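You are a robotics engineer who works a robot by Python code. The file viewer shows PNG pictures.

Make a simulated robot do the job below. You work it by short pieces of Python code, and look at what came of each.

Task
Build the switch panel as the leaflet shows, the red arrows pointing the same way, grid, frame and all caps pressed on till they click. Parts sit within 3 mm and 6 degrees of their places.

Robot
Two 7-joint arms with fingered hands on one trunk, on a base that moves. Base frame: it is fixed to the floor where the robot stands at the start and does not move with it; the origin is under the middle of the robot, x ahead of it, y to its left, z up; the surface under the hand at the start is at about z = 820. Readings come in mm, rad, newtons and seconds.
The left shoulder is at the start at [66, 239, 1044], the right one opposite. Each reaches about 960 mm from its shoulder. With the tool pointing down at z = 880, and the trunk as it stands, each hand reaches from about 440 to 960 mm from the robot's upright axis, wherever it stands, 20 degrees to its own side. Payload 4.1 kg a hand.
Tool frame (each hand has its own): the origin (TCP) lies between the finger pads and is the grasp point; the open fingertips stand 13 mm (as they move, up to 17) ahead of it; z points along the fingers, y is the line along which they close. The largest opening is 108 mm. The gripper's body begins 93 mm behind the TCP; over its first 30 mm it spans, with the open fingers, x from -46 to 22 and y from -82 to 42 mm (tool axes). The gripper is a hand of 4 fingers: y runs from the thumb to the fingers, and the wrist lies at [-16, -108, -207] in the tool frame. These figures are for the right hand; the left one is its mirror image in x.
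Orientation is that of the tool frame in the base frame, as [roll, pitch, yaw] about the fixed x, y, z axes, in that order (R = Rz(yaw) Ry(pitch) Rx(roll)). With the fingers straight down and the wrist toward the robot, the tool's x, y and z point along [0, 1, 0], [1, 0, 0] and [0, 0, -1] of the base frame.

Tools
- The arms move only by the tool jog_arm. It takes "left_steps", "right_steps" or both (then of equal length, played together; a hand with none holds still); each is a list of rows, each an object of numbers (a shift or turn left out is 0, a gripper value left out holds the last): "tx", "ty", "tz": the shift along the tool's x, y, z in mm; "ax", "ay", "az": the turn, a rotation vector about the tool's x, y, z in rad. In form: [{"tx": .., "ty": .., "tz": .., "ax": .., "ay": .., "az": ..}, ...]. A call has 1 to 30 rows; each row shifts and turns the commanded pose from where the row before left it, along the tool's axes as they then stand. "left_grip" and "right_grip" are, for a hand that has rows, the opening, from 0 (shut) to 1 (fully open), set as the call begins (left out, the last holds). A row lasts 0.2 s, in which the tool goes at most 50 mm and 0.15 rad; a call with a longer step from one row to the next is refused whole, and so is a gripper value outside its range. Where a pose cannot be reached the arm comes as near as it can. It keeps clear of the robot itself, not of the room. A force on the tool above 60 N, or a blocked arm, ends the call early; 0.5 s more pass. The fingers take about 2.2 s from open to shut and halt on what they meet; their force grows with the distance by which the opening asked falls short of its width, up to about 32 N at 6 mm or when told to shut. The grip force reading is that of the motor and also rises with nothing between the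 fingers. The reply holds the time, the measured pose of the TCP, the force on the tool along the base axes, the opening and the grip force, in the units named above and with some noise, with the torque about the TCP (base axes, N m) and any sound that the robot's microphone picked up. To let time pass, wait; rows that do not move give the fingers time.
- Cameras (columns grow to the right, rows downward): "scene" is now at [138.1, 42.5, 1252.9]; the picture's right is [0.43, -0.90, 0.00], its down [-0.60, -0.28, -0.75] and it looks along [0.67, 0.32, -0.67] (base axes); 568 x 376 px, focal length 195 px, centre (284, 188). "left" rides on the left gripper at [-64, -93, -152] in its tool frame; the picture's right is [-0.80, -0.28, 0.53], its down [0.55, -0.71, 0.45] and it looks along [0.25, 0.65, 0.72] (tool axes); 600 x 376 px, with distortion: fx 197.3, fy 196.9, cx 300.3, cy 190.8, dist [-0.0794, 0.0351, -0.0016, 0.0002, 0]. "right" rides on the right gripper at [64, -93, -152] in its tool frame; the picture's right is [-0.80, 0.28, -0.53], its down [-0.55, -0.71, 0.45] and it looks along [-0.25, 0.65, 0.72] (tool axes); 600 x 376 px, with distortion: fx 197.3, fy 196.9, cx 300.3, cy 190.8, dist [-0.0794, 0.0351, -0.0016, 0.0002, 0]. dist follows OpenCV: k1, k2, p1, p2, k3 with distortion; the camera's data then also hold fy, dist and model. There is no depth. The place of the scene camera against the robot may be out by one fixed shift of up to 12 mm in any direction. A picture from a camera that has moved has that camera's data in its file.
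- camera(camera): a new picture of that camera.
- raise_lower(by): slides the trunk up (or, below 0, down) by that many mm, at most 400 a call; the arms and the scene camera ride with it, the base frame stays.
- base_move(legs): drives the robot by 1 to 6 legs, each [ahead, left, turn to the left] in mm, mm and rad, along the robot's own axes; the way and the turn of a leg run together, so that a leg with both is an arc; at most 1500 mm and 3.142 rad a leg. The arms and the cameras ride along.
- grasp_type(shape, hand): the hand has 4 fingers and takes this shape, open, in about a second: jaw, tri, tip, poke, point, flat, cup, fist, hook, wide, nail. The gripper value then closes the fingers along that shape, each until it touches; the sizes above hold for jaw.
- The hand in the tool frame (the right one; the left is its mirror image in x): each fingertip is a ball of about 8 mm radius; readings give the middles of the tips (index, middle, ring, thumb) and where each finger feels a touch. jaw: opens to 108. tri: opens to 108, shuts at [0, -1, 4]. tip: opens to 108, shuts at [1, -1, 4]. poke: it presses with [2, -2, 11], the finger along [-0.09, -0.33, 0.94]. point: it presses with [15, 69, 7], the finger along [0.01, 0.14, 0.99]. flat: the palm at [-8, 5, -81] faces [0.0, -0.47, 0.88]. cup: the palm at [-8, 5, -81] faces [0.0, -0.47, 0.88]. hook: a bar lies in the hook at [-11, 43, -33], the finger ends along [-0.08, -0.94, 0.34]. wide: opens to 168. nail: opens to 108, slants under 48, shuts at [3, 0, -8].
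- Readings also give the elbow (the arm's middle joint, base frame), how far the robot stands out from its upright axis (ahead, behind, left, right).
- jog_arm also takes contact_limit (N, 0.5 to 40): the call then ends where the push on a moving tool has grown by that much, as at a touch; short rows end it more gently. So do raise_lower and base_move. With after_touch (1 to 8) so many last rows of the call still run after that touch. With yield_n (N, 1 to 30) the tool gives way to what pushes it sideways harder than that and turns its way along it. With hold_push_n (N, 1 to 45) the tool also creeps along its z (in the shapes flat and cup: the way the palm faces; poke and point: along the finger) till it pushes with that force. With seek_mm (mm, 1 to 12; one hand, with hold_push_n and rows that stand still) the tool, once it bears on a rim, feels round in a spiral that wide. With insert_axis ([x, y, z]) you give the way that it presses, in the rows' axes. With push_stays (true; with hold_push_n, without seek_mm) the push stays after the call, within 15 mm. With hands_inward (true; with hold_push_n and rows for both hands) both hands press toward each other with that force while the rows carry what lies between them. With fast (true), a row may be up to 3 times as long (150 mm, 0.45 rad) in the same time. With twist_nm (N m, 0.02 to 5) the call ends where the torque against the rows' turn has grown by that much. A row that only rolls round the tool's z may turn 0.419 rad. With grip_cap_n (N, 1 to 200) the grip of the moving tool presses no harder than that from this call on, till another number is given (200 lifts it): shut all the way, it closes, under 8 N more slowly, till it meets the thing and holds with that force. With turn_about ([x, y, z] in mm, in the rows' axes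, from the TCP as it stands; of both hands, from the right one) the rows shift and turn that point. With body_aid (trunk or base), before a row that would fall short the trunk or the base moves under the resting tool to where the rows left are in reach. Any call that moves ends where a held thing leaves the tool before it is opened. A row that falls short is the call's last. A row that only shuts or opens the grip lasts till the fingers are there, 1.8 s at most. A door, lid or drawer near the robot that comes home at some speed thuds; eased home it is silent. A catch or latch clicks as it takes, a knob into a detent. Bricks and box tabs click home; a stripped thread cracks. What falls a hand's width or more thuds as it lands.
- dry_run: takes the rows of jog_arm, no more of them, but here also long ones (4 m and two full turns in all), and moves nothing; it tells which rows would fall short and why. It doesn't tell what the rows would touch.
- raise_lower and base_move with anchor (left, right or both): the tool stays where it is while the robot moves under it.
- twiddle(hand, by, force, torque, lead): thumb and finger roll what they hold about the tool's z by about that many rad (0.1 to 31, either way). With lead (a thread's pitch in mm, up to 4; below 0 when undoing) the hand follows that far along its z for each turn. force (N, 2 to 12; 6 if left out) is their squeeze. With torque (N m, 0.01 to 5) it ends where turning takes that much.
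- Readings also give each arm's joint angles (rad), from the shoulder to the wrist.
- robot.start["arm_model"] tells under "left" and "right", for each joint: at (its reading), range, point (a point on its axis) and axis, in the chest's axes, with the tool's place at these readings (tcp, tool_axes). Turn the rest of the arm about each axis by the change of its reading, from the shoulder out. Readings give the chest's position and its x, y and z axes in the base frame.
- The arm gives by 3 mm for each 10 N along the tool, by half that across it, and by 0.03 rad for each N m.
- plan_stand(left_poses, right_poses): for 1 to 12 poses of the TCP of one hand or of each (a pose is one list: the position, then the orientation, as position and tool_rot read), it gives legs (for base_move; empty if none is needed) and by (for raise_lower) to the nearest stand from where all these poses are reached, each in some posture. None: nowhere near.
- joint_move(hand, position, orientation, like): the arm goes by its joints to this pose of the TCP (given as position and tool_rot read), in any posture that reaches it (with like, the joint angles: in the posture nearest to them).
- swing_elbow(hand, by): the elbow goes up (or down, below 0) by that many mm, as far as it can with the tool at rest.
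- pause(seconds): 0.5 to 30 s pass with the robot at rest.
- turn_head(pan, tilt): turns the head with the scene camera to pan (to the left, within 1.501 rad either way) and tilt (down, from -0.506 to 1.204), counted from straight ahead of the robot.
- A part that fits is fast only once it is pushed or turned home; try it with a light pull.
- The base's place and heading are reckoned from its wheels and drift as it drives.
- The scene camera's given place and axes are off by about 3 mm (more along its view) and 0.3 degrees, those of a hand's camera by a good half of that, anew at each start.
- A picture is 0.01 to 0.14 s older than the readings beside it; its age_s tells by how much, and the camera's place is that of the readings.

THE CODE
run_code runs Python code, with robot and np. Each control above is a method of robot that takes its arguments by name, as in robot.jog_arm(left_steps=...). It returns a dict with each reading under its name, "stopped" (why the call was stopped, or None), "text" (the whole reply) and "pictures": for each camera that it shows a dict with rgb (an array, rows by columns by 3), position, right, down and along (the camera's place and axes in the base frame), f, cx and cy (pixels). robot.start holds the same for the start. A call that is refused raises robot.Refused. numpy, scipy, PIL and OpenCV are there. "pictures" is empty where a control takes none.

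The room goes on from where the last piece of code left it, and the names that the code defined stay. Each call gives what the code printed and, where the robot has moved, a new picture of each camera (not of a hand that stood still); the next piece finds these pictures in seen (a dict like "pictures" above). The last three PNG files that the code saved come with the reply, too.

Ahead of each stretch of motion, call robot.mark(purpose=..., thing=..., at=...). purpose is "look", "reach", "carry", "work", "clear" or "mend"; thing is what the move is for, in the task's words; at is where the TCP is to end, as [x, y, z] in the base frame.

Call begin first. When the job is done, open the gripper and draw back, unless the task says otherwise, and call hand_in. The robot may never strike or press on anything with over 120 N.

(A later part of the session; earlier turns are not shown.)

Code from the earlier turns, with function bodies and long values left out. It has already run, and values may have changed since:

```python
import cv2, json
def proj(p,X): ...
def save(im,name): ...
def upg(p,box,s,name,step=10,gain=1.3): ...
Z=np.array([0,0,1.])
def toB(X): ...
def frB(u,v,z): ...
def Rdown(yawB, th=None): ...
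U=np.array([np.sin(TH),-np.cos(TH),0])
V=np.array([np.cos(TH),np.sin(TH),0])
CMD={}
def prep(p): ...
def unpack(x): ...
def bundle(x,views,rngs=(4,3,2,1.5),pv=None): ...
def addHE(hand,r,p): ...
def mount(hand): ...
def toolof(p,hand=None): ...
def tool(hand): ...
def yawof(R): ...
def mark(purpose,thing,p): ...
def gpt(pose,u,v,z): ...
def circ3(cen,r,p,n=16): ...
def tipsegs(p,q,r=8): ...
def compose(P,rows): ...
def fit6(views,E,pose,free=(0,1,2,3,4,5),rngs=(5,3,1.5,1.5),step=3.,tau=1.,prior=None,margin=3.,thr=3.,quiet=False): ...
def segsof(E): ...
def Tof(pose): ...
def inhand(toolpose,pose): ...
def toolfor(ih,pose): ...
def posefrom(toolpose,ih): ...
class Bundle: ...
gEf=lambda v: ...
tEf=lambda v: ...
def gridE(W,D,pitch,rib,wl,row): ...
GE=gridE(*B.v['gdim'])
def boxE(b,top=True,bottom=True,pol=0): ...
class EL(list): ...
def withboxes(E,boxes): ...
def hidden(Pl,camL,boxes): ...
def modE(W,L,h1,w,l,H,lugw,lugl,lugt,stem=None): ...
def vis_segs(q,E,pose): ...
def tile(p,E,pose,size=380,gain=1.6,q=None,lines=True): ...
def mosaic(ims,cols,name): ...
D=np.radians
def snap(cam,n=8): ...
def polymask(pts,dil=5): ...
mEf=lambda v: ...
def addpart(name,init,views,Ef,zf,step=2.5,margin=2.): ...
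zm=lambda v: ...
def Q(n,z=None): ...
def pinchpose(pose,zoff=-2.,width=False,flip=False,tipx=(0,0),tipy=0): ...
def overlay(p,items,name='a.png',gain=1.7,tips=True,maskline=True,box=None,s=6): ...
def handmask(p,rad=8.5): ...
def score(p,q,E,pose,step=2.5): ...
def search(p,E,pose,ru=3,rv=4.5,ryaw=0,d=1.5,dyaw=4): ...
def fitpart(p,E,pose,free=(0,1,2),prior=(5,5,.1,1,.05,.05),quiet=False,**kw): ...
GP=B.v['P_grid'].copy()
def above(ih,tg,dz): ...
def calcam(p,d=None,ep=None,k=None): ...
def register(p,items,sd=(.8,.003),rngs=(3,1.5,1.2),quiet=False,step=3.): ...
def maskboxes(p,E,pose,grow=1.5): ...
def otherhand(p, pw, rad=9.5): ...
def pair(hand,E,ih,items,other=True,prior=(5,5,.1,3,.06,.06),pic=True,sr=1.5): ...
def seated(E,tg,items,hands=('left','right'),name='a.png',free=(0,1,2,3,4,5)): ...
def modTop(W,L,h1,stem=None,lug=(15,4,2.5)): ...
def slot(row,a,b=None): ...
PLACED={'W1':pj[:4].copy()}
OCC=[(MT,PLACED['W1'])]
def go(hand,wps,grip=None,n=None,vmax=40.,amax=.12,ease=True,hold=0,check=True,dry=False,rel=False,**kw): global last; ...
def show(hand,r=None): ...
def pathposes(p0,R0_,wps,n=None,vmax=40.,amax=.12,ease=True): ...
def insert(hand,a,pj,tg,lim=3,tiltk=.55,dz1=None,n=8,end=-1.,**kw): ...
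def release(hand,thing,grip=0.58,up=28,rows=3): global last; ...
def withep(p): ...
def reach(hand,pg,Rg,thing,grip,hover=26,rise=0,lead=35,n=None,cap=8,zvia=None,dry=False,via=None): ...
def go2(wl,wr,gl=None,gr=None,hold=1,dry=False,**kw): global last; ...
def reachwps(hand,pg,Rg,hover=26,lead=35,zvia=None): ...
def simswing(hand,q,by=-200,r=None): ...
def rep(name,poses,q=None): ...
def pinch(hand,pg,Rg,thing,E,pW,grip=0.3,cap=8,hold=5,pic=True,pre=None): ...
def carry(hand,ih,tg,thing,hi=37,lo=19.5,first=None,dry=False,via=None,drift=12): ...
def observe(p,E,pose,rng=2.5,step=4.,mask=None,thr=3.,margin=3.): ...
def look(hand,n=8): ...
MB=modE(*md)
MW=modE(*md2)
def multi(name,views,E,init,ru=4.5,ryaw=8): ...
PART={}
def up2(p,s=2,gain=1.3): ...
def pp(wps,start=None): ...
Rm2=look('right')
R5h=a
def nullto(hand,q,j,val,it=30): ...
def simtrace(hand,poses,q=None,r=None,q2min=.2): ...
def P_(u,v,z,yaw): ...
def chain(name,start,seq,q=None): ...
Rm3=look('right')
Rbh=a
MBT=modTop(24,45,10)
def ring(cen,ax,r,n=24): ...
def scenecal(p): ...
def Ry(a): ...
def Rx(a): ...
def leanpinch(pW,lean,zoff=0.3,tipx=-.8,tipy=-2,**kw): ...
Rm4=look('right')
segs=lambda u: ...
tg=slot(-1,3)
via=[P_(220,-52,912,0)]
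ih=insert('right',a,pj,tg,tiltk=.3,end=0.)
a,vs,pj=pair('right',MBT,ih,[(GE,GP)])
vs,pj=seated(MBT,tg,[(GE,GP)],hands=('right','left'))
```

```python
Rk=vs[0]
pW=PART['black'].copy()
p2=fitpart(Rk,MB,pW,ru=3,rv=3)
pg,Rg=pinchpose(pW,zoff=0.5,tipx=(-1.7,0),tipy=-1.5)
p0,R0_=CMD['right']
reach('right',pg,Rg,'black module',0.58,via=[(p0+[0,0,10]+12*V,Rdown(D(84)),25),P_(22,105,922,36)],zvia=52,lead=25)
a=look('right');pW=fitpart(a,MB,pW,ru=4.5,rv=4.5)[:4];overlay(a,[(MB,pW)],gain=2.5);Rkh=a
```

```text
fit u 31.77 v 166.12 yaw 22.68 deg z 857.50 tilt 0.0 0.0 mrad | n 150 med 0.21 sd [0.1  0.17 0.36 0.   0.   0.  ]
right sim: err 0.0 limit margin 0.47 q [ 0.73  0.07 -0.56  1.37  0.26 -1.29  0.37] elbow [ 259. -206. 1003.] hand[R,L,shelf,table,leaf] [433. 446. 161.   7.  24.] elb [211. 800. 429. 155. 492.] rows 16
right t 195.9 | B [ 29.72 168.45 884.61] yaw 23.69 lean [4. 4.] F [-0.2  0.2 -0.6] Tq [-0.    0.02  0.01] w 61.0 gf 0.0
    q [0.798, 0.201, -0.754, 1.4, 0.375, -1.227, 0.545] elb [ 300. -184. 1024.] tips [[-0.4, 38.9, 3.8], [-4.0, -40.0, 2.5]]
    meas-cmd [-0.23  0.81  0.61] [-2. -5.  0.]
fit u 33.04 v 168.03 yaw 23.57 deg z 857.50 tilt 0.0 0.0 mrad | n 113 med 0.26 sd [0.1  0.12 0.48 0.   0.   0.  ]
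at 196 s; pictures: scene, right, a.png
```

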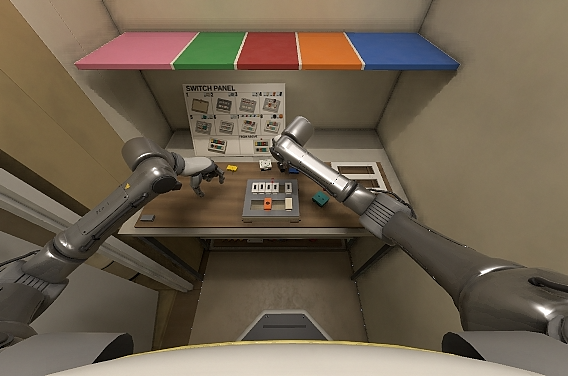

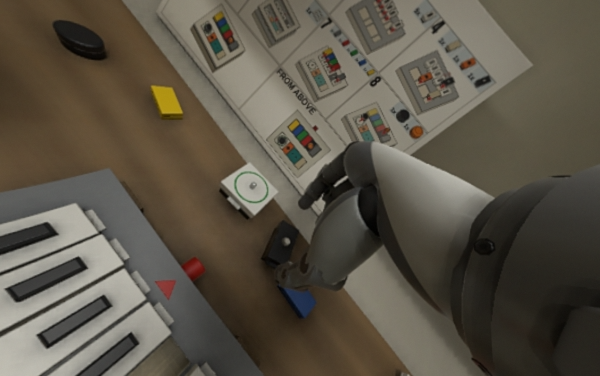

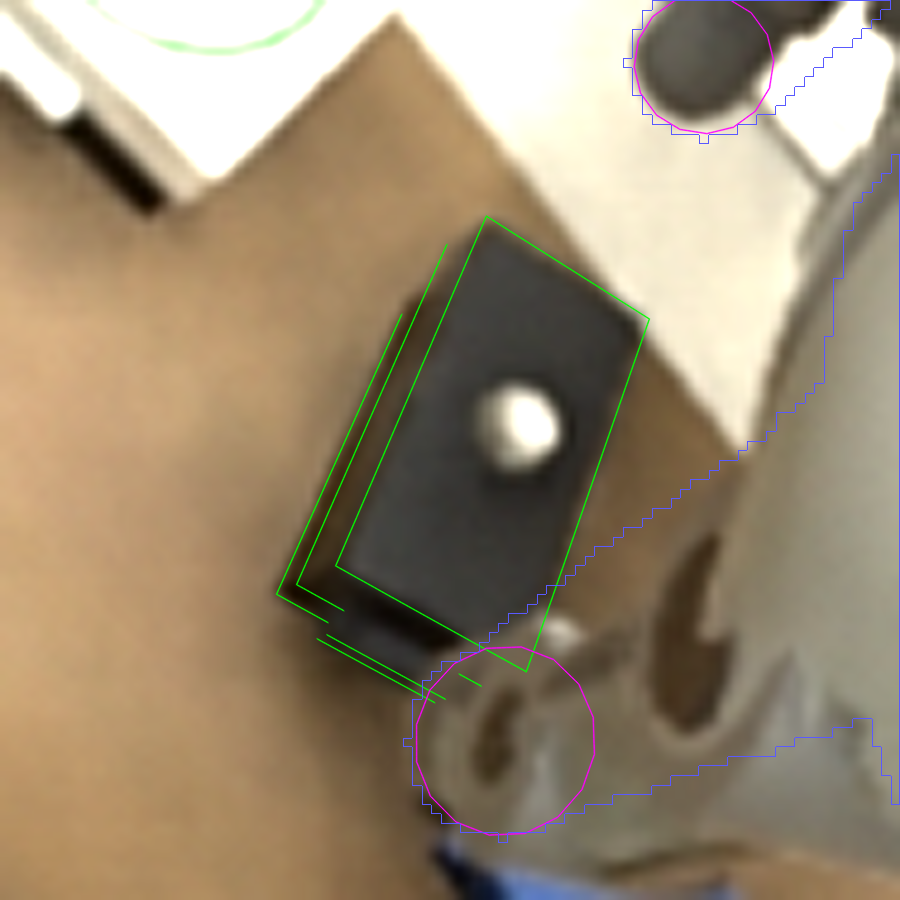

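```python
Rk2=look('right',16)
q_=calcam(Rk2)
def leafview(p,u0,u1,s0,s1,res=4,name='b.png',gain=1.7):
    q=calcam(p);us=np.arange(u0,u1,1/res);ss=np.arange(s1,s0,-1/res)
    UU,SS=np.meshgrid(us,ss);vv=258+SS*.5;zz=822+SS*.866
    X=frB(0,0,0)+UU[...,None]*U+vv[...,None]*V+zz[...,None]*Z
    a=proj(q,X.reshape(-1,3)).reshape(*UU.shape,2).astype(np.float32)
    im=cv2.remap(p['rgbf'],a[...,0],a[...,1],cv2.INTER_LANCZOS4);save(np.clip(im*gain,0,255).astype(np.uint8),name)
leafview(Rk2,-280,65,-5,290,res=4,name='a.png')
upg(Rk2,(210,150,290,230),11,'b.png',gain=1.3)
upg(Rk2,(40,5,200,130),7,'c.png',gain=2.2)
```

```text
at 196 s; pictures: a.png, b.png, c.png
```

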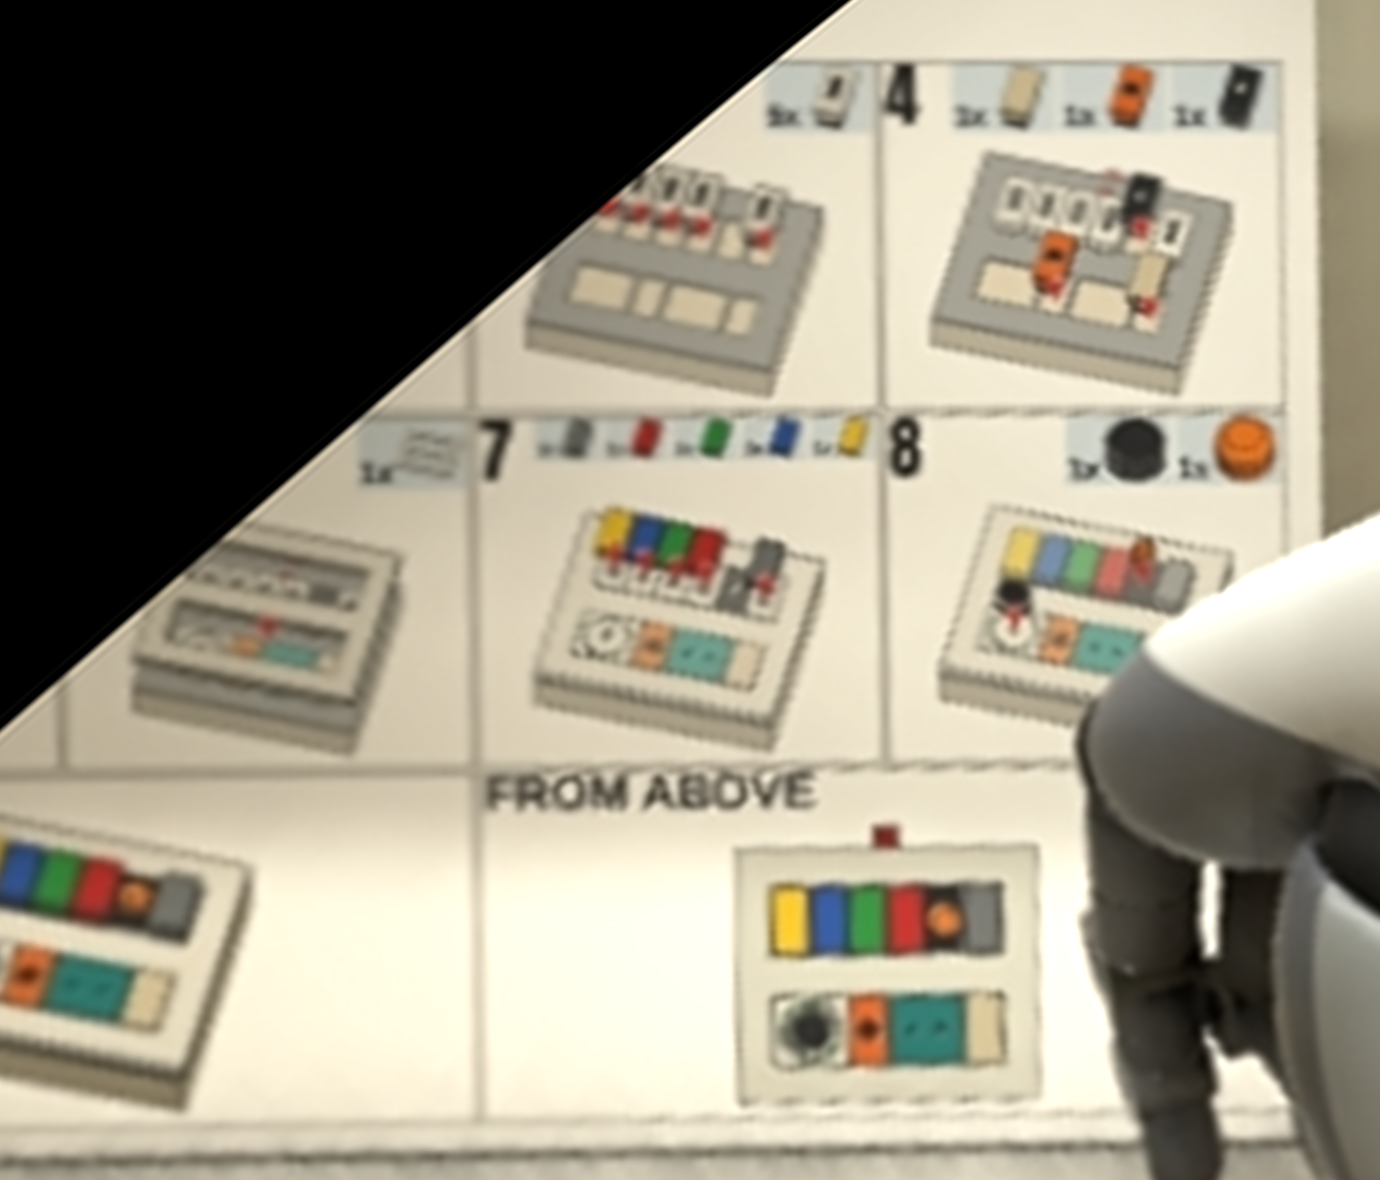

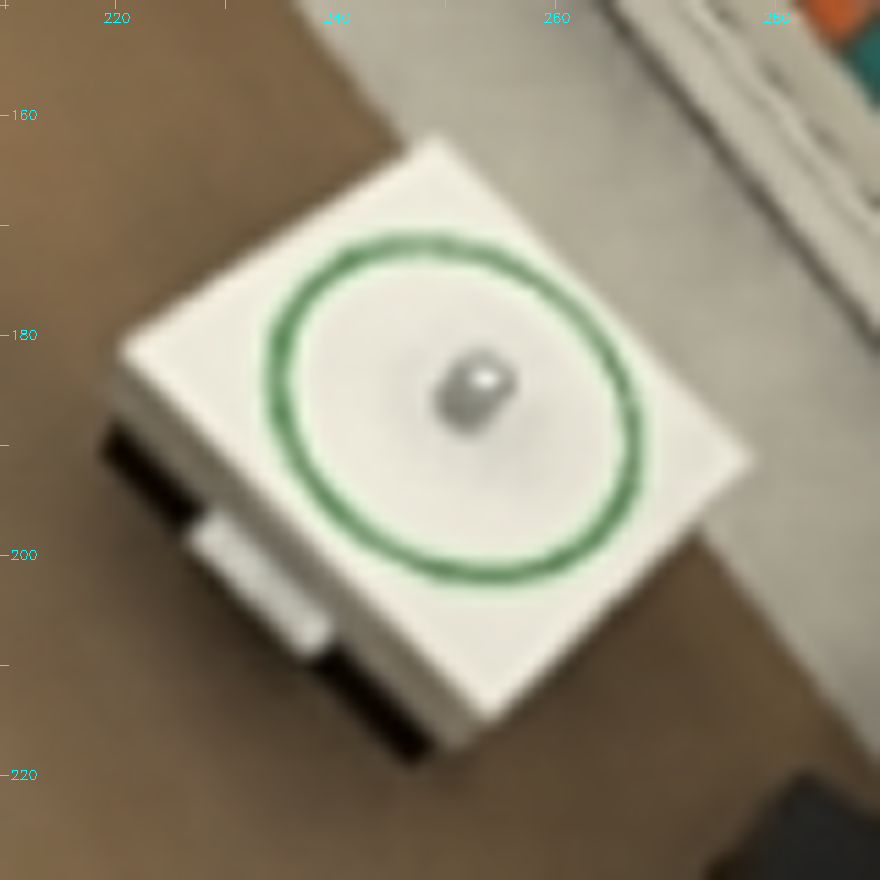

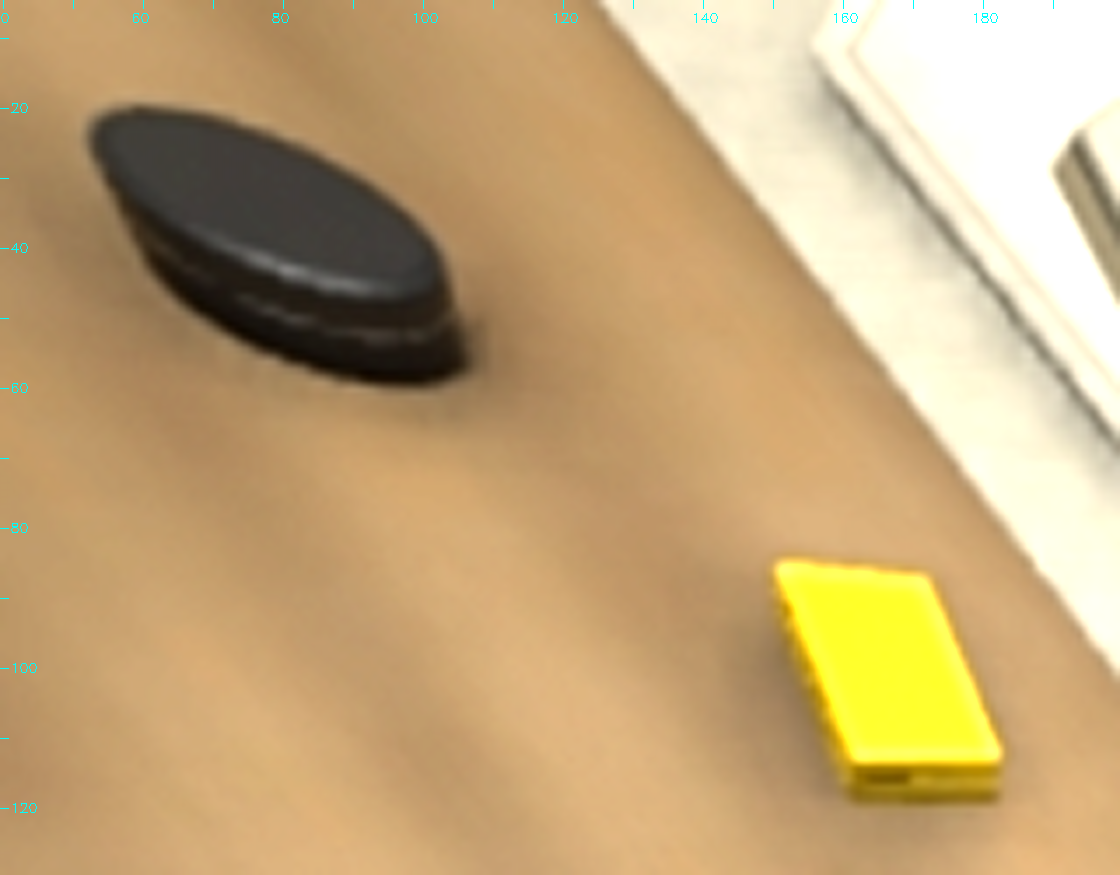

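```python
pW[:2]=(pW[:2]*2+PART['black'][:2])/3
pg,Rg=pinchpose(pW,zoff=0.8,tipx=(-1.7,0),tipy=-1.5)
Lc,ih=pinch('right',pg,Rg,'black module',MB,pW,grip=0.3);Rkg=Lc
tg=slot(1,5);print(tg,np.degrees(yawof(above(ih,tg,0)[1])))
poses=carry('right',ih,tg,'black module',first=52,drift=2,dry=True)
print(np.array([np.r_[toB(p),np.degrees(yawof(R))] for p,R in poses]).round())
```

```text
right t 197.6 | B [ 29.9  167.3  858.07] yaw 23.68 lean [-3.  0.] F [-0.2 -0.3  0.5] Tq [0.   0.   0.03] w 61.0 gf 0.1
    q [0.805, 0.236, -0.838, 1.367, 0.403, -1.147, 0.602] elb [ 313. -184. 1025.] tips [[-0.4, 38.9, 3.8], [-4.0, -40.0, 2.5]]
    meas-cmd [-0.73 -0.59 -0.1 ] [-3. -1. -2.]
right t 199.9 | B [ 30.33 167.92 859.36] yaw 23.56 lean [-4.  1.] F [0.2 1.  3.1] Tq [ 0.07  0.01 -0.02] w 40.8 gf 8.1
    q [0.805, 0.236, -0.836, 1.368, 0.403, -1.147, 0.602] elb [ 314. -186. 1028.] tips [[1.2, 26.4, 4.0], [-2.7, -28.3, 2.8]]
   >> right_mean force: [0.54, 0.12, 1.93]
   >> right_touch: [[0.2, 23.0, 6.9], -, -, [-2.3, -23.8, 3.3]]
    meas-cmd [0.07 0.32 1.23] [-3. -0.  1.]
fit u 32.16 v 168.09 yaw 24.53 deg z 857.50 tilt 0.0 0.0 mrad | n 74 med 0.31 sd [0.13 0.22 0.54 0.   0.   0.  ]
in hand [-1.74 -0.58  1.85]
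[ 35.19  31.34  -0.   876.62] -0.9905571961870705
right sim: err 0.0 limit margin 0.26 q [ 0.61  0.19 -0.9   1.84  0.02 -1.7   1.09] elbow [ 308. -244.  968.] hand[R,L,shelf,table,leaf] [434. 482. 168.   0.  15.] elb [223. 843. 382. 153. 480.] rows 12
[[ 30. 167. 867.  24.]
 [ 30. 167. 887.  24.]
 [ 30. 166. 909.  24.]
 [ 31. 139. 913.  18.]
 [ 32. 110. 915.  11.]
 [ 32.  80. 918.   4.]
 [ 33.  53. 919.  -1.]
 [ 33.  34. 916.  -1.]
 [ 33.  32. 908.  -1.]
 [ 33.  32. 901.  -1.]
 [ 33.  32. 898.  -1.]
 [ 33.  32. 898.  -1.]]
at 200 s; pictures: scene, right, a.png
```

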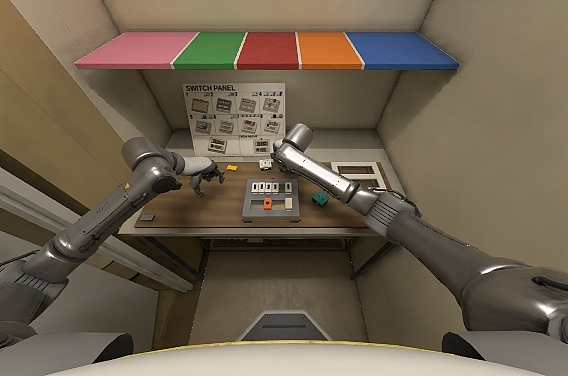

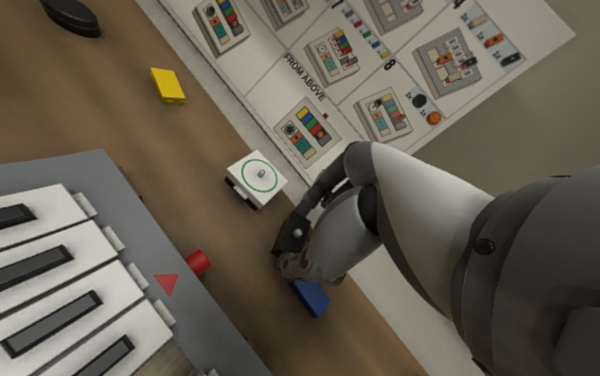

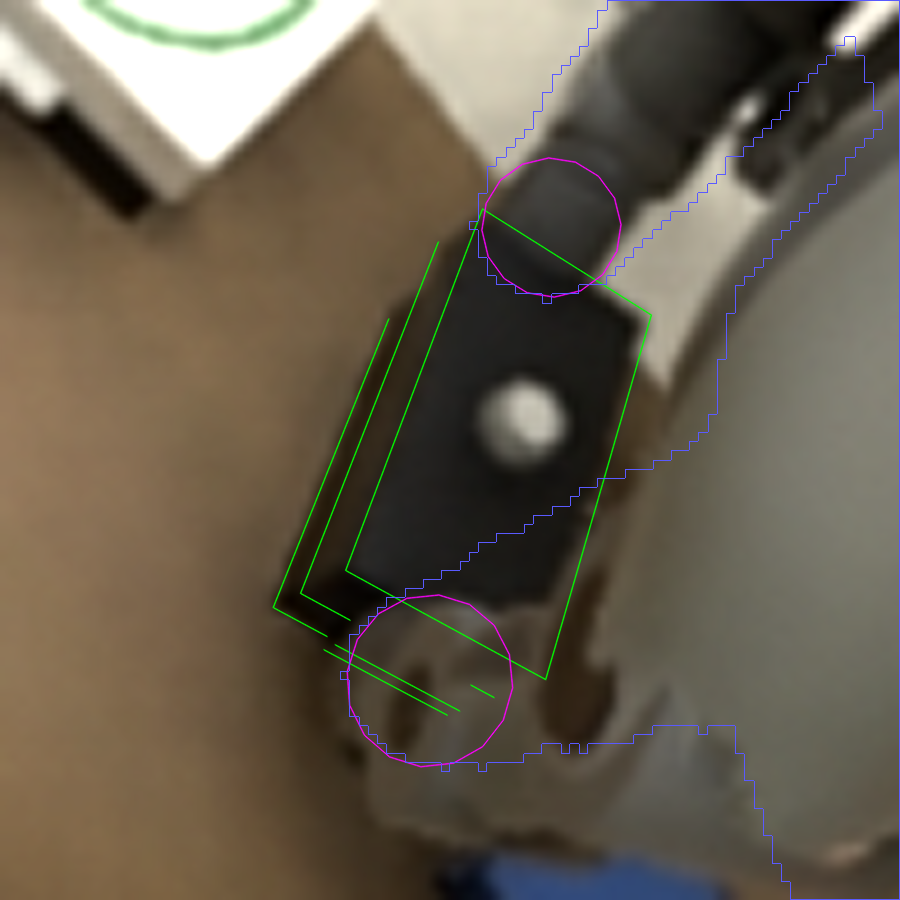

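```python
carry('right',ih,tg,'black module',first=52,drift=2,lo=26.5,hi=39)
a,vs,pj=pair('right',MB,ih,[(GE,GP)],sr=3);print(tg)
```

```text
right sim: err 0.0 limit margin 0.26 q [ 0.61  0.18 -0.89  1.85  0.03 -1.72  1.09] elbow [ 307. -241.  970.] hand[R,L,shelf,table,leaf] [434. 482. 167.   0.  15.] elb [223. 843. 383. 153. 480.] rows 12
right t 202.5 | B [ 32.97  31.35 904.53] yaw -1.02 lean [-3. -2.] F [-0.2 -0.3 -0.5] Tq [ 0.    0.   -0.03] w 40.4 gf 8.0
    q [0.634, 0.218, -0.923, 1.857, 0.065, -1.714, 1.131] elb [ 316. -238.  979.] tips [[1.2, 26.4, 4.0], [-2.7, -28.3, 2.8]]
   >> right_touch: [[1.3, 21.6, 4.1], -, -, [-2.1, -23.7, 4.0]]
    meas-cmd [-0.49 -0.6  -0.44] [5. 0. 0.]
reg right [0.15 0.85 0.18] [ 0.53 -2.84  0.58] n 227 med 0.10
reg left [ 0.59 -0.41 -0.36] [-2.12  1.52  2.03] n 268 med 0.15
fit u 32.01 v 29.56 yaw -4.79 deg z 903.26 tilt -10.1 -36.9 mrad | n 166 med 0.40 sd [ 0.19  0.27  0.5   0.26 12.7  11.77]
[ 35.19  31.34  -0.   876.62]
at 203 s; pictures: scene, right, a.png
```

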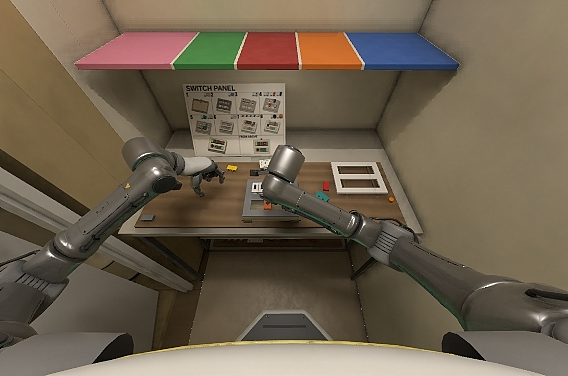

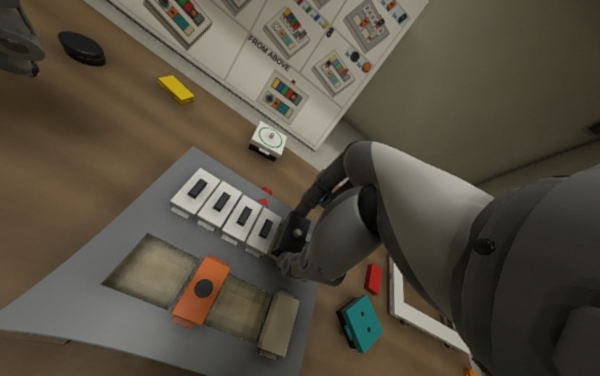

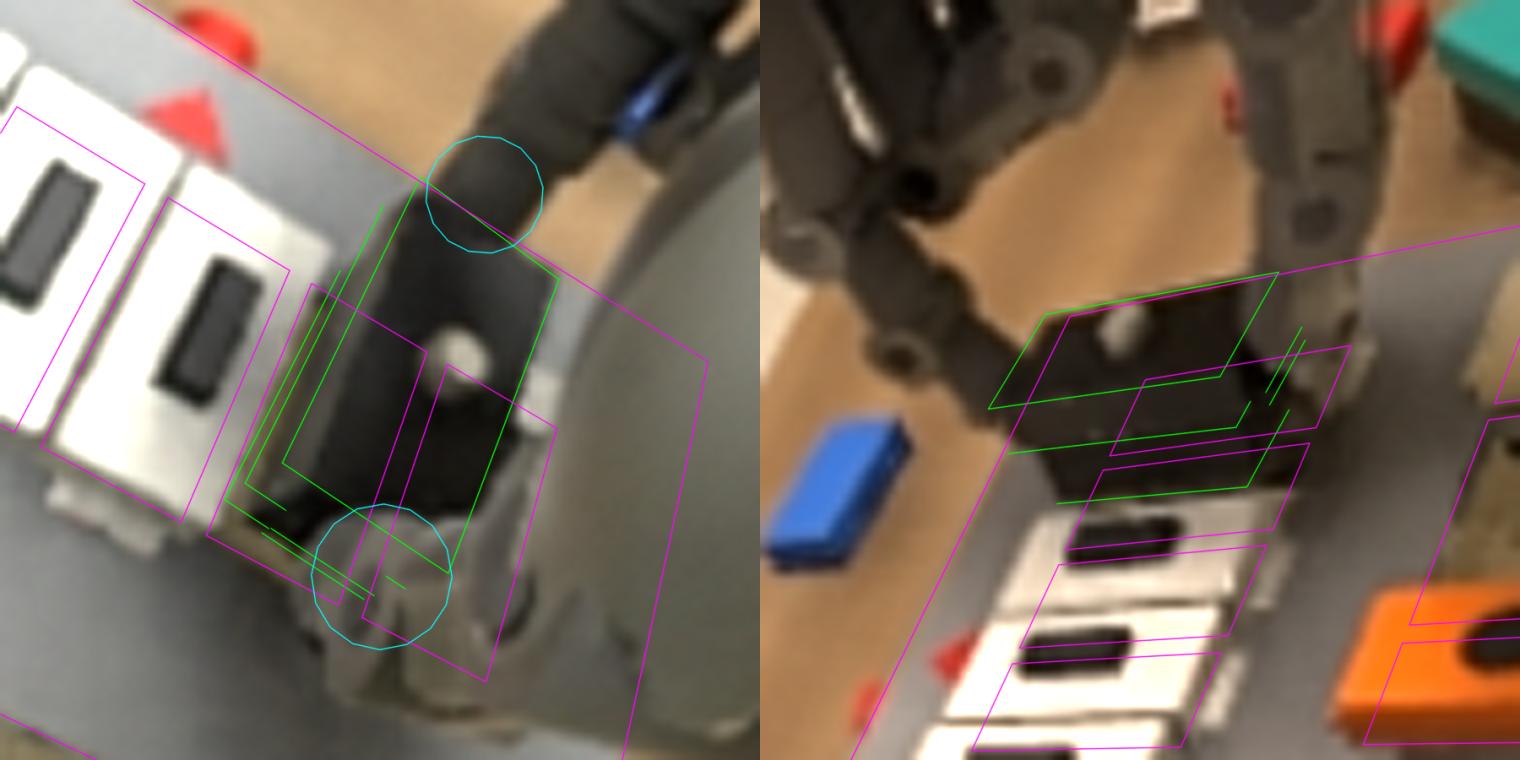

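```python
pm=posefrom(toolof(a),ih);print(pm,np.degrees(pm[2]))
def gam(p,g=.55,k=1.):
    q=dict(p);f=255*np.clip(p['rgbf']*k/255,0,1)**g;q['rgbf']=f;q['rgb']=np.clip(f+.5,0,255).astype(np.uint8);prep(q);return q
vs16=[look('right',24),look('left',24)]
for p,o in zip(vs16,vs): p['d']=o['d'];p['mask']=o['mask']
ims=[overlay(gam(p,.5),[(MB,pm)],None,gain=1.7,tips=False,maskline=False) for p in vs16]
save(np.hstack([cv2.resize(i,(760,760),interpolation=cv2.INTER_AREA) for i in ims]),'a.png')
```

```text
[ 34.7   30.74  -0.   902.68  -0.    -0.  ] -0.049853880164122774
at 203 s; pictures: a.png
```

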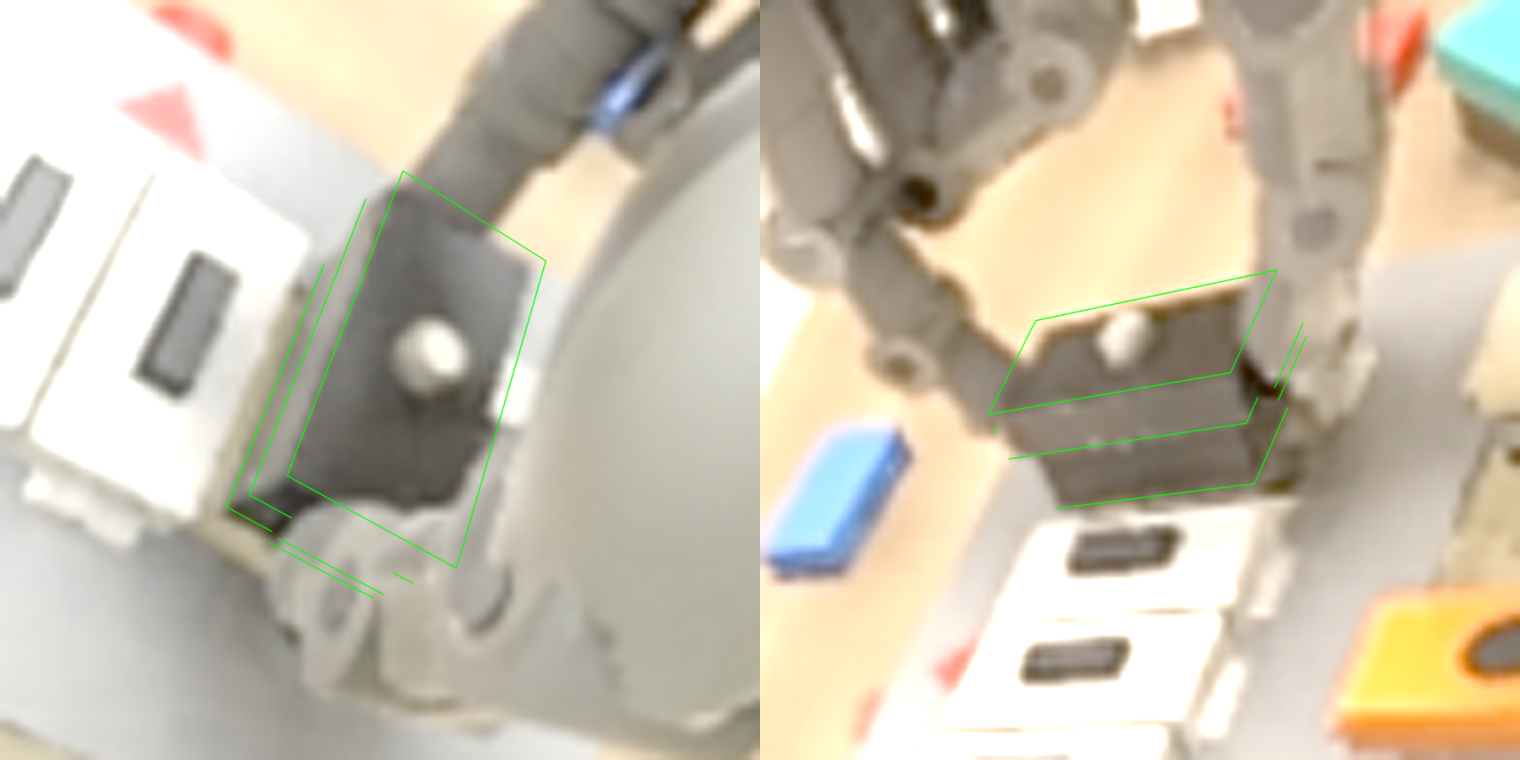

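```python
def nopol(E):
    E2=EL([(e[0],e[1],0,e[3]) for e in E]);E2.boxes=E.boxes;return E2
def gam(p,g=.55,k=1.):
    q={k_:v for k_,v in p.items() if k_!='spl'};f=255*np.clip(p['rgbf']*k/255,0,1)**g;q['rgbf']=f;q['rgb']=np.clip(f+.5,0,255).astype(np.uint8);prep(q);return q
MK=nopol(MB);MKT=nopol(MBT)
g16=[gam(p,.7) for p in vs16]
pj=fit6(g16,MK,pm,rngs=(1.6,1.2,1.1),step=1.5,margin=1.5,tau=0,prior=(3,3,.05,2,.04,.04),thr=1.2)
ims=[overlay(p,[(MB,pj)],None,gain=1.7,tips=False,maskline=False) for p in g16]
save(np.hstack([cv2.resize(i,(760,760),interpolation=cv2.INTER_AREA) for i in ims]),'a.png')
print(PLACED)
```

```text
fit u 34.32 v 30.26 yaw -0.27 deg z 901.70 tilt -49.4 -25.5 mrad | n 220 med 0.23 sd [0.12 0.21 0.39 0.17 9.54 9.68]
{'W1': array([-65.23,  30.82,  -0.  , 876.61]), 'W2': array([-40.29,  31.9 ,  -0.01, 876.45]), 'W3': array([ 59.69,  31.58,  -3.14, 876.35]), 'W4': array([-14.47,  30.84,   0.01, 876.37]), 'W5': array([ 10.67,  30.63,   0.01, 876.9 ]), 'beige': array([ 59.84, -40.49,   3.13, 876.56]), 'orange': array([-14.59, -40.34,   3.13, 876.91])}
at 203 s; pictures: a.png
```

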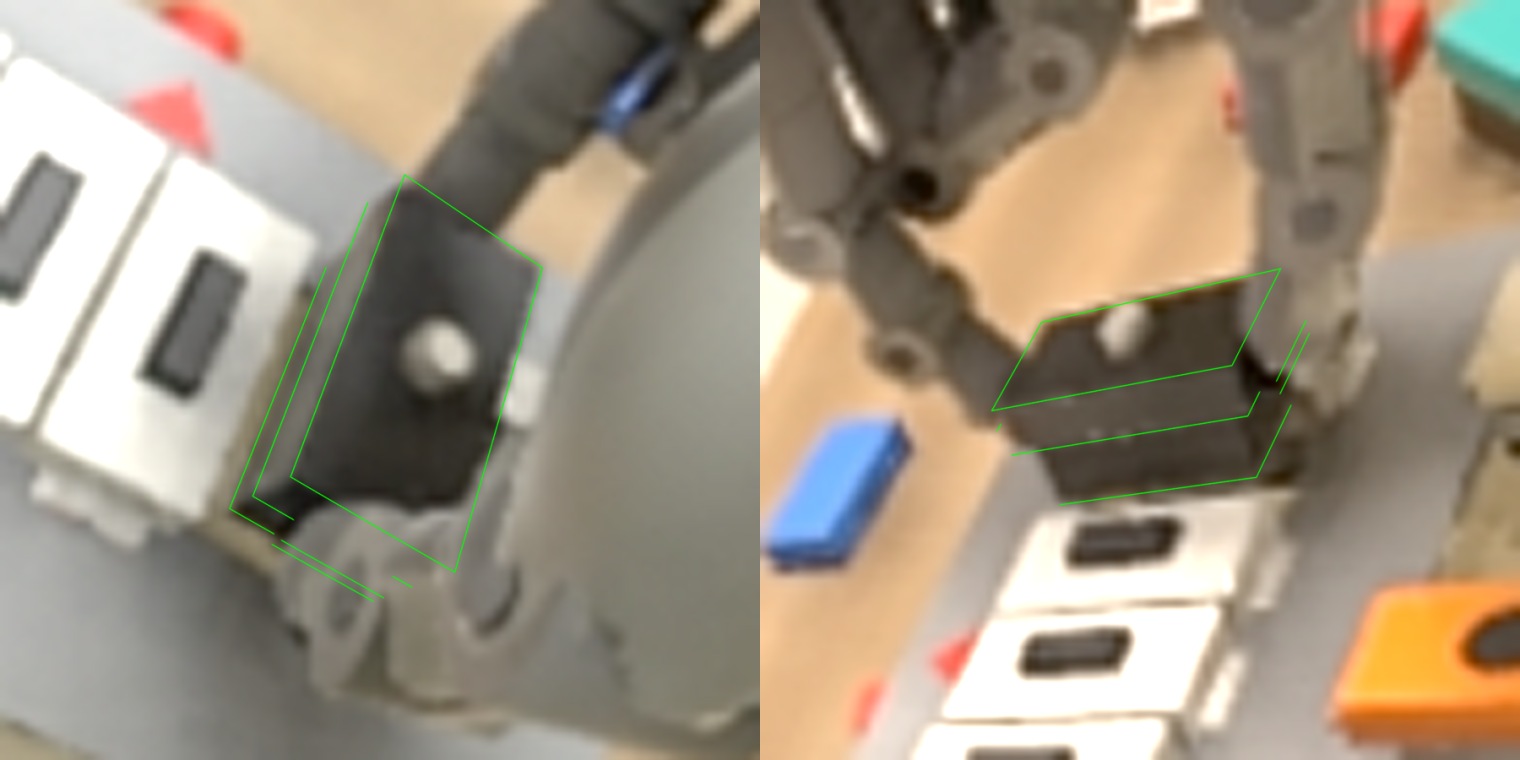

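```python
pj=np.array([34.5,30.3,D(-.15),902.1,-.03,-.008])
ih=insert('right',a,pj,tg,tiltk=.3,dz1=21)
def pairdark(hand,E,ih,items,g=.7,prior=(3,3,.05,2,.04,.04),other=True,pic=True,n=16):
    oh='right' if hand=='left' else 'left'
    a=look(hand,n);vs=[a];pm=posefrom(toolof(a),ih)
    if other:
        b=look(oh,n);b['mask']=b['mask']|otherhand(b,a);vs.append(b)
    for p in vs:
        m0=p['mask'];p['mask']=m0|maskboxes(p,E,pm,2.5)
        for E_,ps in OCC: p['mask']=p['mask']|maskboxes(p,E_,ps,1)
        register(p,items);p['mask']=m0
    gs=[gam(p,g) for p in vs];print('pred',pm)
    pj=fit6(gs,E,pm,rngs=(1.8,1.3,1.1),step=1.5,margin=1.5,tau=0,prior=prior,thr=1.2)
    ims=[overlay(p,[(E,pj)],None,gain=1.6,tips=False,maskline=False) for p in gs]
    save(np.hstack([cv2.resize(i,(760,760),interpolation=cv2.INTER_AREA) for i in ims]),'a.png');return a,vs,pj
a,vs,pj=pairdark('right',MKT,ih,[(GE,GP)]);print(tg)
```

```text
right t 205.6 | B [ 33.67  33.46 881.64] yaw -0.98 lean [8. 3.] F [-1.4 -0.4  0.8] Tq [ 0.04  0.02 -0.03] w 38.8 gf 8.0
    q [0.614, 0.227, -0.958, 1.812, 0.04, -1.655, 1.15] elb [ 322. -242.  975.] tips [[-1.2, 25.3, 3.8], [-2.7, -28.3, 2.8]]
   >> right_touch: [[0.1, 23.3, 4.8], -, -, [-1.8, -23.8, 3.4]]
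   >> stopped in row 12 (right hand): the force on the tool changed by as much as was asked; the commanded pose now lies on the row's line, as far along as the tool got
reg right [-1.    1.59  0.84] [-0.03 -3.77 -1.  ] n 185 med 0.10
reg left [ 0.79 -0.5  -0.56] [-2.46  0.91  1.88] n 269 med 0.13
pred [ 35.23  32.43  -0.   879.21   0.    -0.  ]
fit u 34.12 v 31.70 yaw -1.10 deg z 877.23 tilt -3.7 -31.7 mrad | n 17 med 0.14 sd [ 0.83  0.89  1.88  1.49 36.09 21.79]
[ 35.19  31.34  -0.   876.62]
at 206 s; pictures: scene, right, a.png
```

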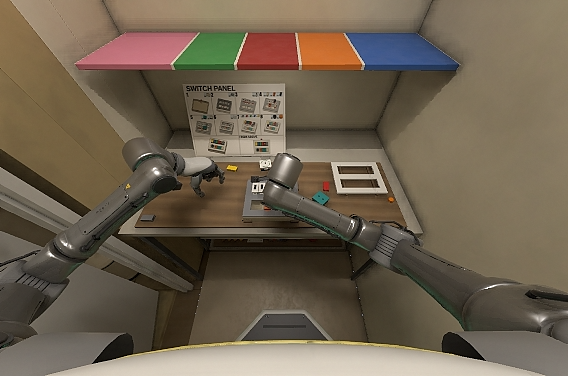

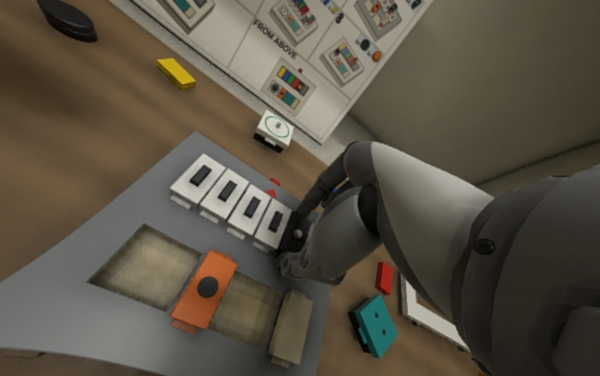

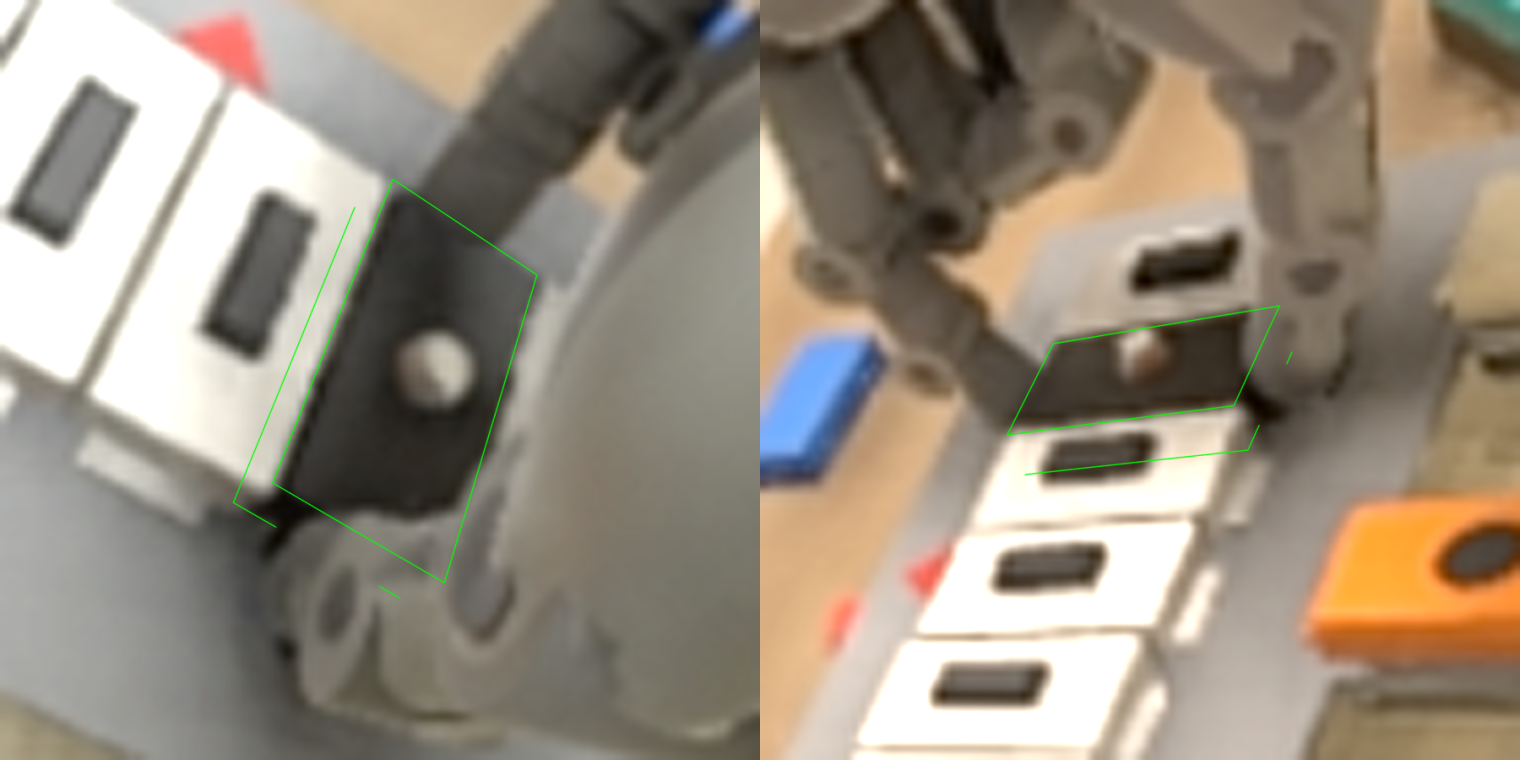

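```python
release('right','black module',grip=0.58,up=28)
vs,pj=seated(MKT,tg,[(GE,GP)],hands=('right','left'))
```

```text
right t 208.0 | B [ 36.82  32.53 907.88] yaw -1.04 lean [6. 5.] F [ 0.9  0.3 -0.5] Tq [ 0.03  0.03 -0.03] w 65.2 gf 0.0
    q [0.639, 0.223, -0.927, 1.859, 0.061, -1.719, 1.129] elb [ 318. -236.  980.] tips [[-0.1, 38.8, 4.0], [-4.2, -39.5, 2.3]]
reg right [-1.01 -0.07  0.06] [ 1.23 -3.97  0.19] n 245 med 0.10
reg left [ 0.91 -0.49 -0.63] [-2.51  0.4   1.58] n 292 med 0.13
fit u 37.75 v 31.76 yaw -0.52 deg z 875.28 tilt 18.8 -15.6 mrad | n 73 med 0.12 sd [ 0.37  0.6   0.69  1.06 35.67 13.11]
   target [ 35.19  31.34  -0.   876.62]
at 208 s; pictures: scene, right, a.png
```

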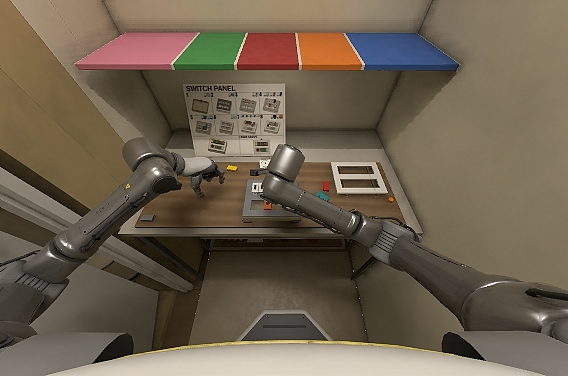

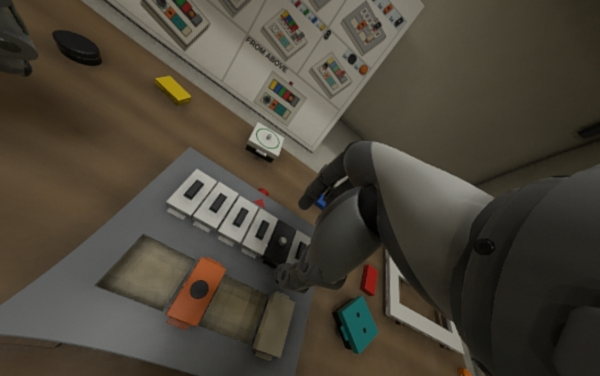

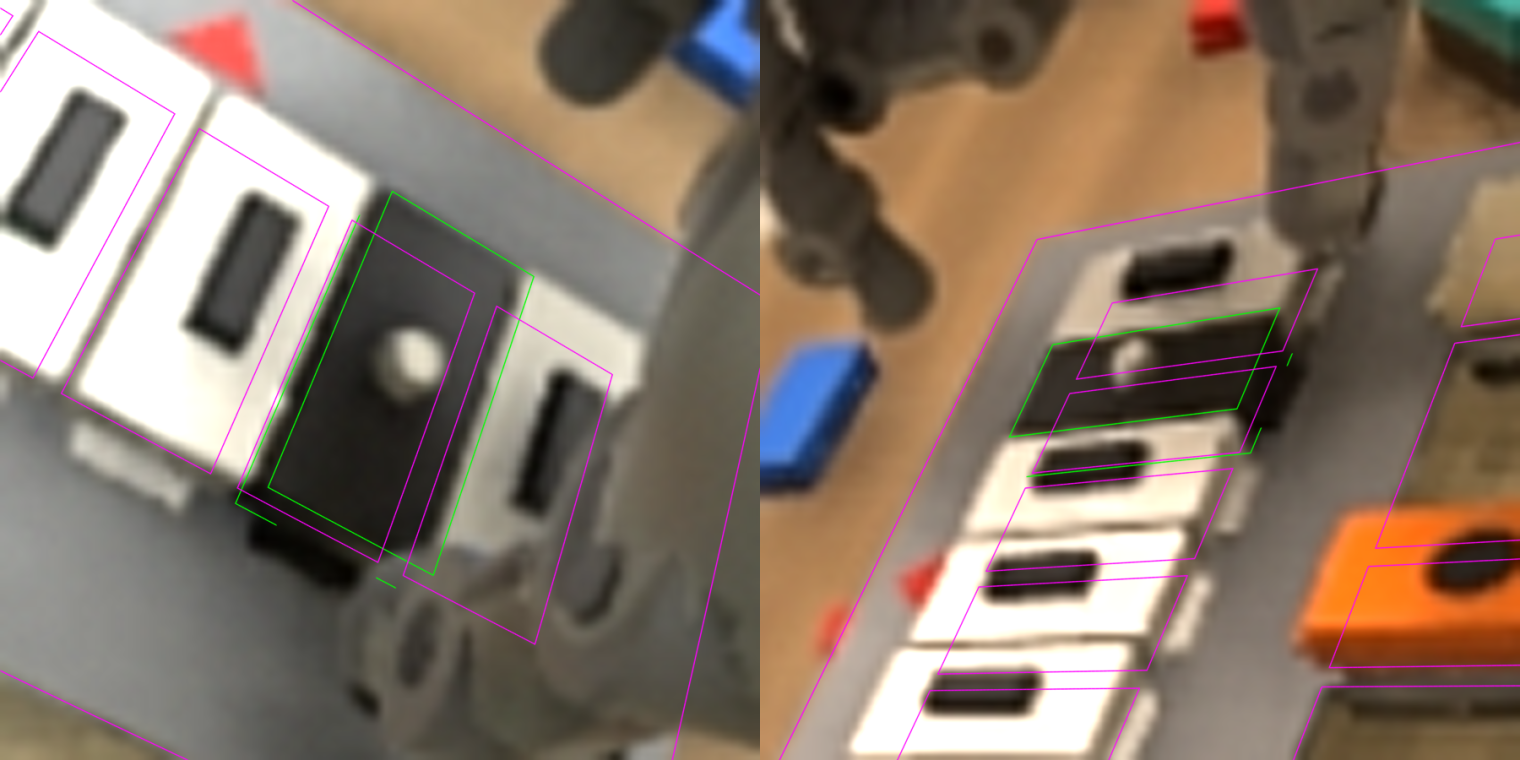

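```python
PLACED['black']=tg.copy();OCC.append((MBT,tg.copy()))
pW=PART['teal'].copy();st=CMD['right']
for nm,pic in (('Rm2',Rm2),('Rm3',Rm3),('Rm4',Rm4),('Rbh',Rbh),('R5h',R5h),('now',vs[0])):
    pic['occ']=[];print(nm,end=' ');fitpart(pic,MW,pW,ru=3,rv=3)
for lean in (0,8,-8):
    pg,Rg=leanpinch(pW,D(lean),zoff=.5,tipx=-1.7,tipy=-1.5)
    tg=slot(-1,4,5);Rt=Rdown(0)@Ry(D(lean));pt=frB(tg[0],tg[1],tg[3])
    chain('teal %d'%lean,st,[[(st[0]+[0,0,6]+10*U,st[1],25),(pg+[0,0,50]-25*U,Rg),(pg+[0,0,26],Rg)],[(pg,Rg)],[(pg+[0,0,50],Rg),(pt+[0,0,40],Rt)],[(pt,Rt)]])
```

```text
Rm2 fit u 180.75 v -1.52 yaw -46.00 deg z 857.50 tilt 0.0 0.0 mrad | n 145 med 0.12 sd [0.1  0.1  0.27 0.   0.   0.  ]
Rm3 fit u 180.97 v -2.51 yaw -46.21 deg z 857.50 tilt 0.0 0.0 mrad | n 178 med 0.13 sd [0.09 0.09 0.28 0.   0.   0.  ]
Rm4 fit u 180.76 v -3.58 yaw -46.35 deg z 857.50 tilt 0.0 0.0 mrad | n 216 med 0.21 sd [0.08 0.08 0.25 0.   0.   0.  ]
Rbh fit u 179.43 v -2.64 yaw -46.19 deg z 857.50 tilt 0.0 0.0 mrad | n 225 med 0.23 sd [0.07 0.07 0.2  0.   0.   0.  ]
R5h fit u 180.54 v -3.04 yaw -45.66 deg z 857.50 tilt 0.0 0.0 mrad | n 150 med 0.27 sd [0.05 0.06 0.17 0.   0.   0.  ]
now fit u 180.86 v -3.45 yaw -45.89 deg z 857.50 tilt 0.0 0.0 mrad | n 236 med 0.18 sd [0.09 0.09 0.28 0.   0.   0.  ]
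== teal 0
   to [181.  -0. 884.] max u 329.0 end [ 329. -298.  939.] err 33.5 lim 0.00 [ 0.43  0.2  -0.74  1.89 -0.24 -2.01  1.47]
   to [181.  -0. 858.] max u 331.0 end [ 331. -309.  934.] err 0.0 lim 0.01 [ 0.4   0.2  -0.75  1.84 -0.25 -2.    1.5 ]
   to [ 23. -41. 917.] max u 329.0 end [ 316. -257.  962.] err 29.5 lim 0.00 [ 0.57  0.2  -1.01  2.04 -0.01 -1.87  1.18]
   to [ 23. -41. 877.] max u 326.0 end [ 326. -273.  953.] err 0.0 lim 0.24 [ 0.53  0.22 -1.06  1.97 -0.04 -1.77  1.2 ]
== teal 8
   to [182.  -1. 884.] max u 349.0 end [ 349. -317.  933.] err 5.0 lim 0.00 [ 0.38  0.25 -0.74  1.97 -0.23 -1.96  1.56]
   to [182.  -1. 858.] max u 353.0 end [ 353. -328.  928.] err 0.0 lim 0.11 [ 0.35  0.25 -0.76  1.92 -0.24 -1.9   1.59]
   to [ 23. -41. 917.] max u 351.0 end [ 329. -279.  950.] err 4.7 lim 0.00 [ 0.5   0.22 -0.95  2.09  0.01 -1.76  1.18]
   to [ 23. -41. 877.] max u 339.0 end [ 339. -297.  941.] err 0.0 lim 0.36 [ 0.45  0.24 -0.99  2.02 -0.03 -1.65  1.2 ]
== teal -8
   to [181.   0. 884.] max u 324.0 end [ 322. -271.  954.] err 62.4 lim 0.00 [ 0.51  0.2  -0.78  1.81 -0.18 -2.01  1.46]
   to [181.   0. 858.] max u 324.0 end [ 324. -282.  947.] err 24.9 lim 0.00 [ 0.48  0.2  -0.79  1.76 -0.19 -2.01  1.48]
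   to [ 23. -41. 917.] max u 323.0 end [ 308. -228.  984.] err 56.3 lim 0.00 [ 0.67  0.2  -1.1   1.99  0.03 -1.97  1.21]
   to [ 23. -41. 877.] max u 317.0 end [ 317. -242.  974.] err 0.0 lim 0.13 [ 0.63  0.22 -1.15  1.93 -0.   -1.87  1.24]
at 208 s; pictures: none, as the robot has not moved
```

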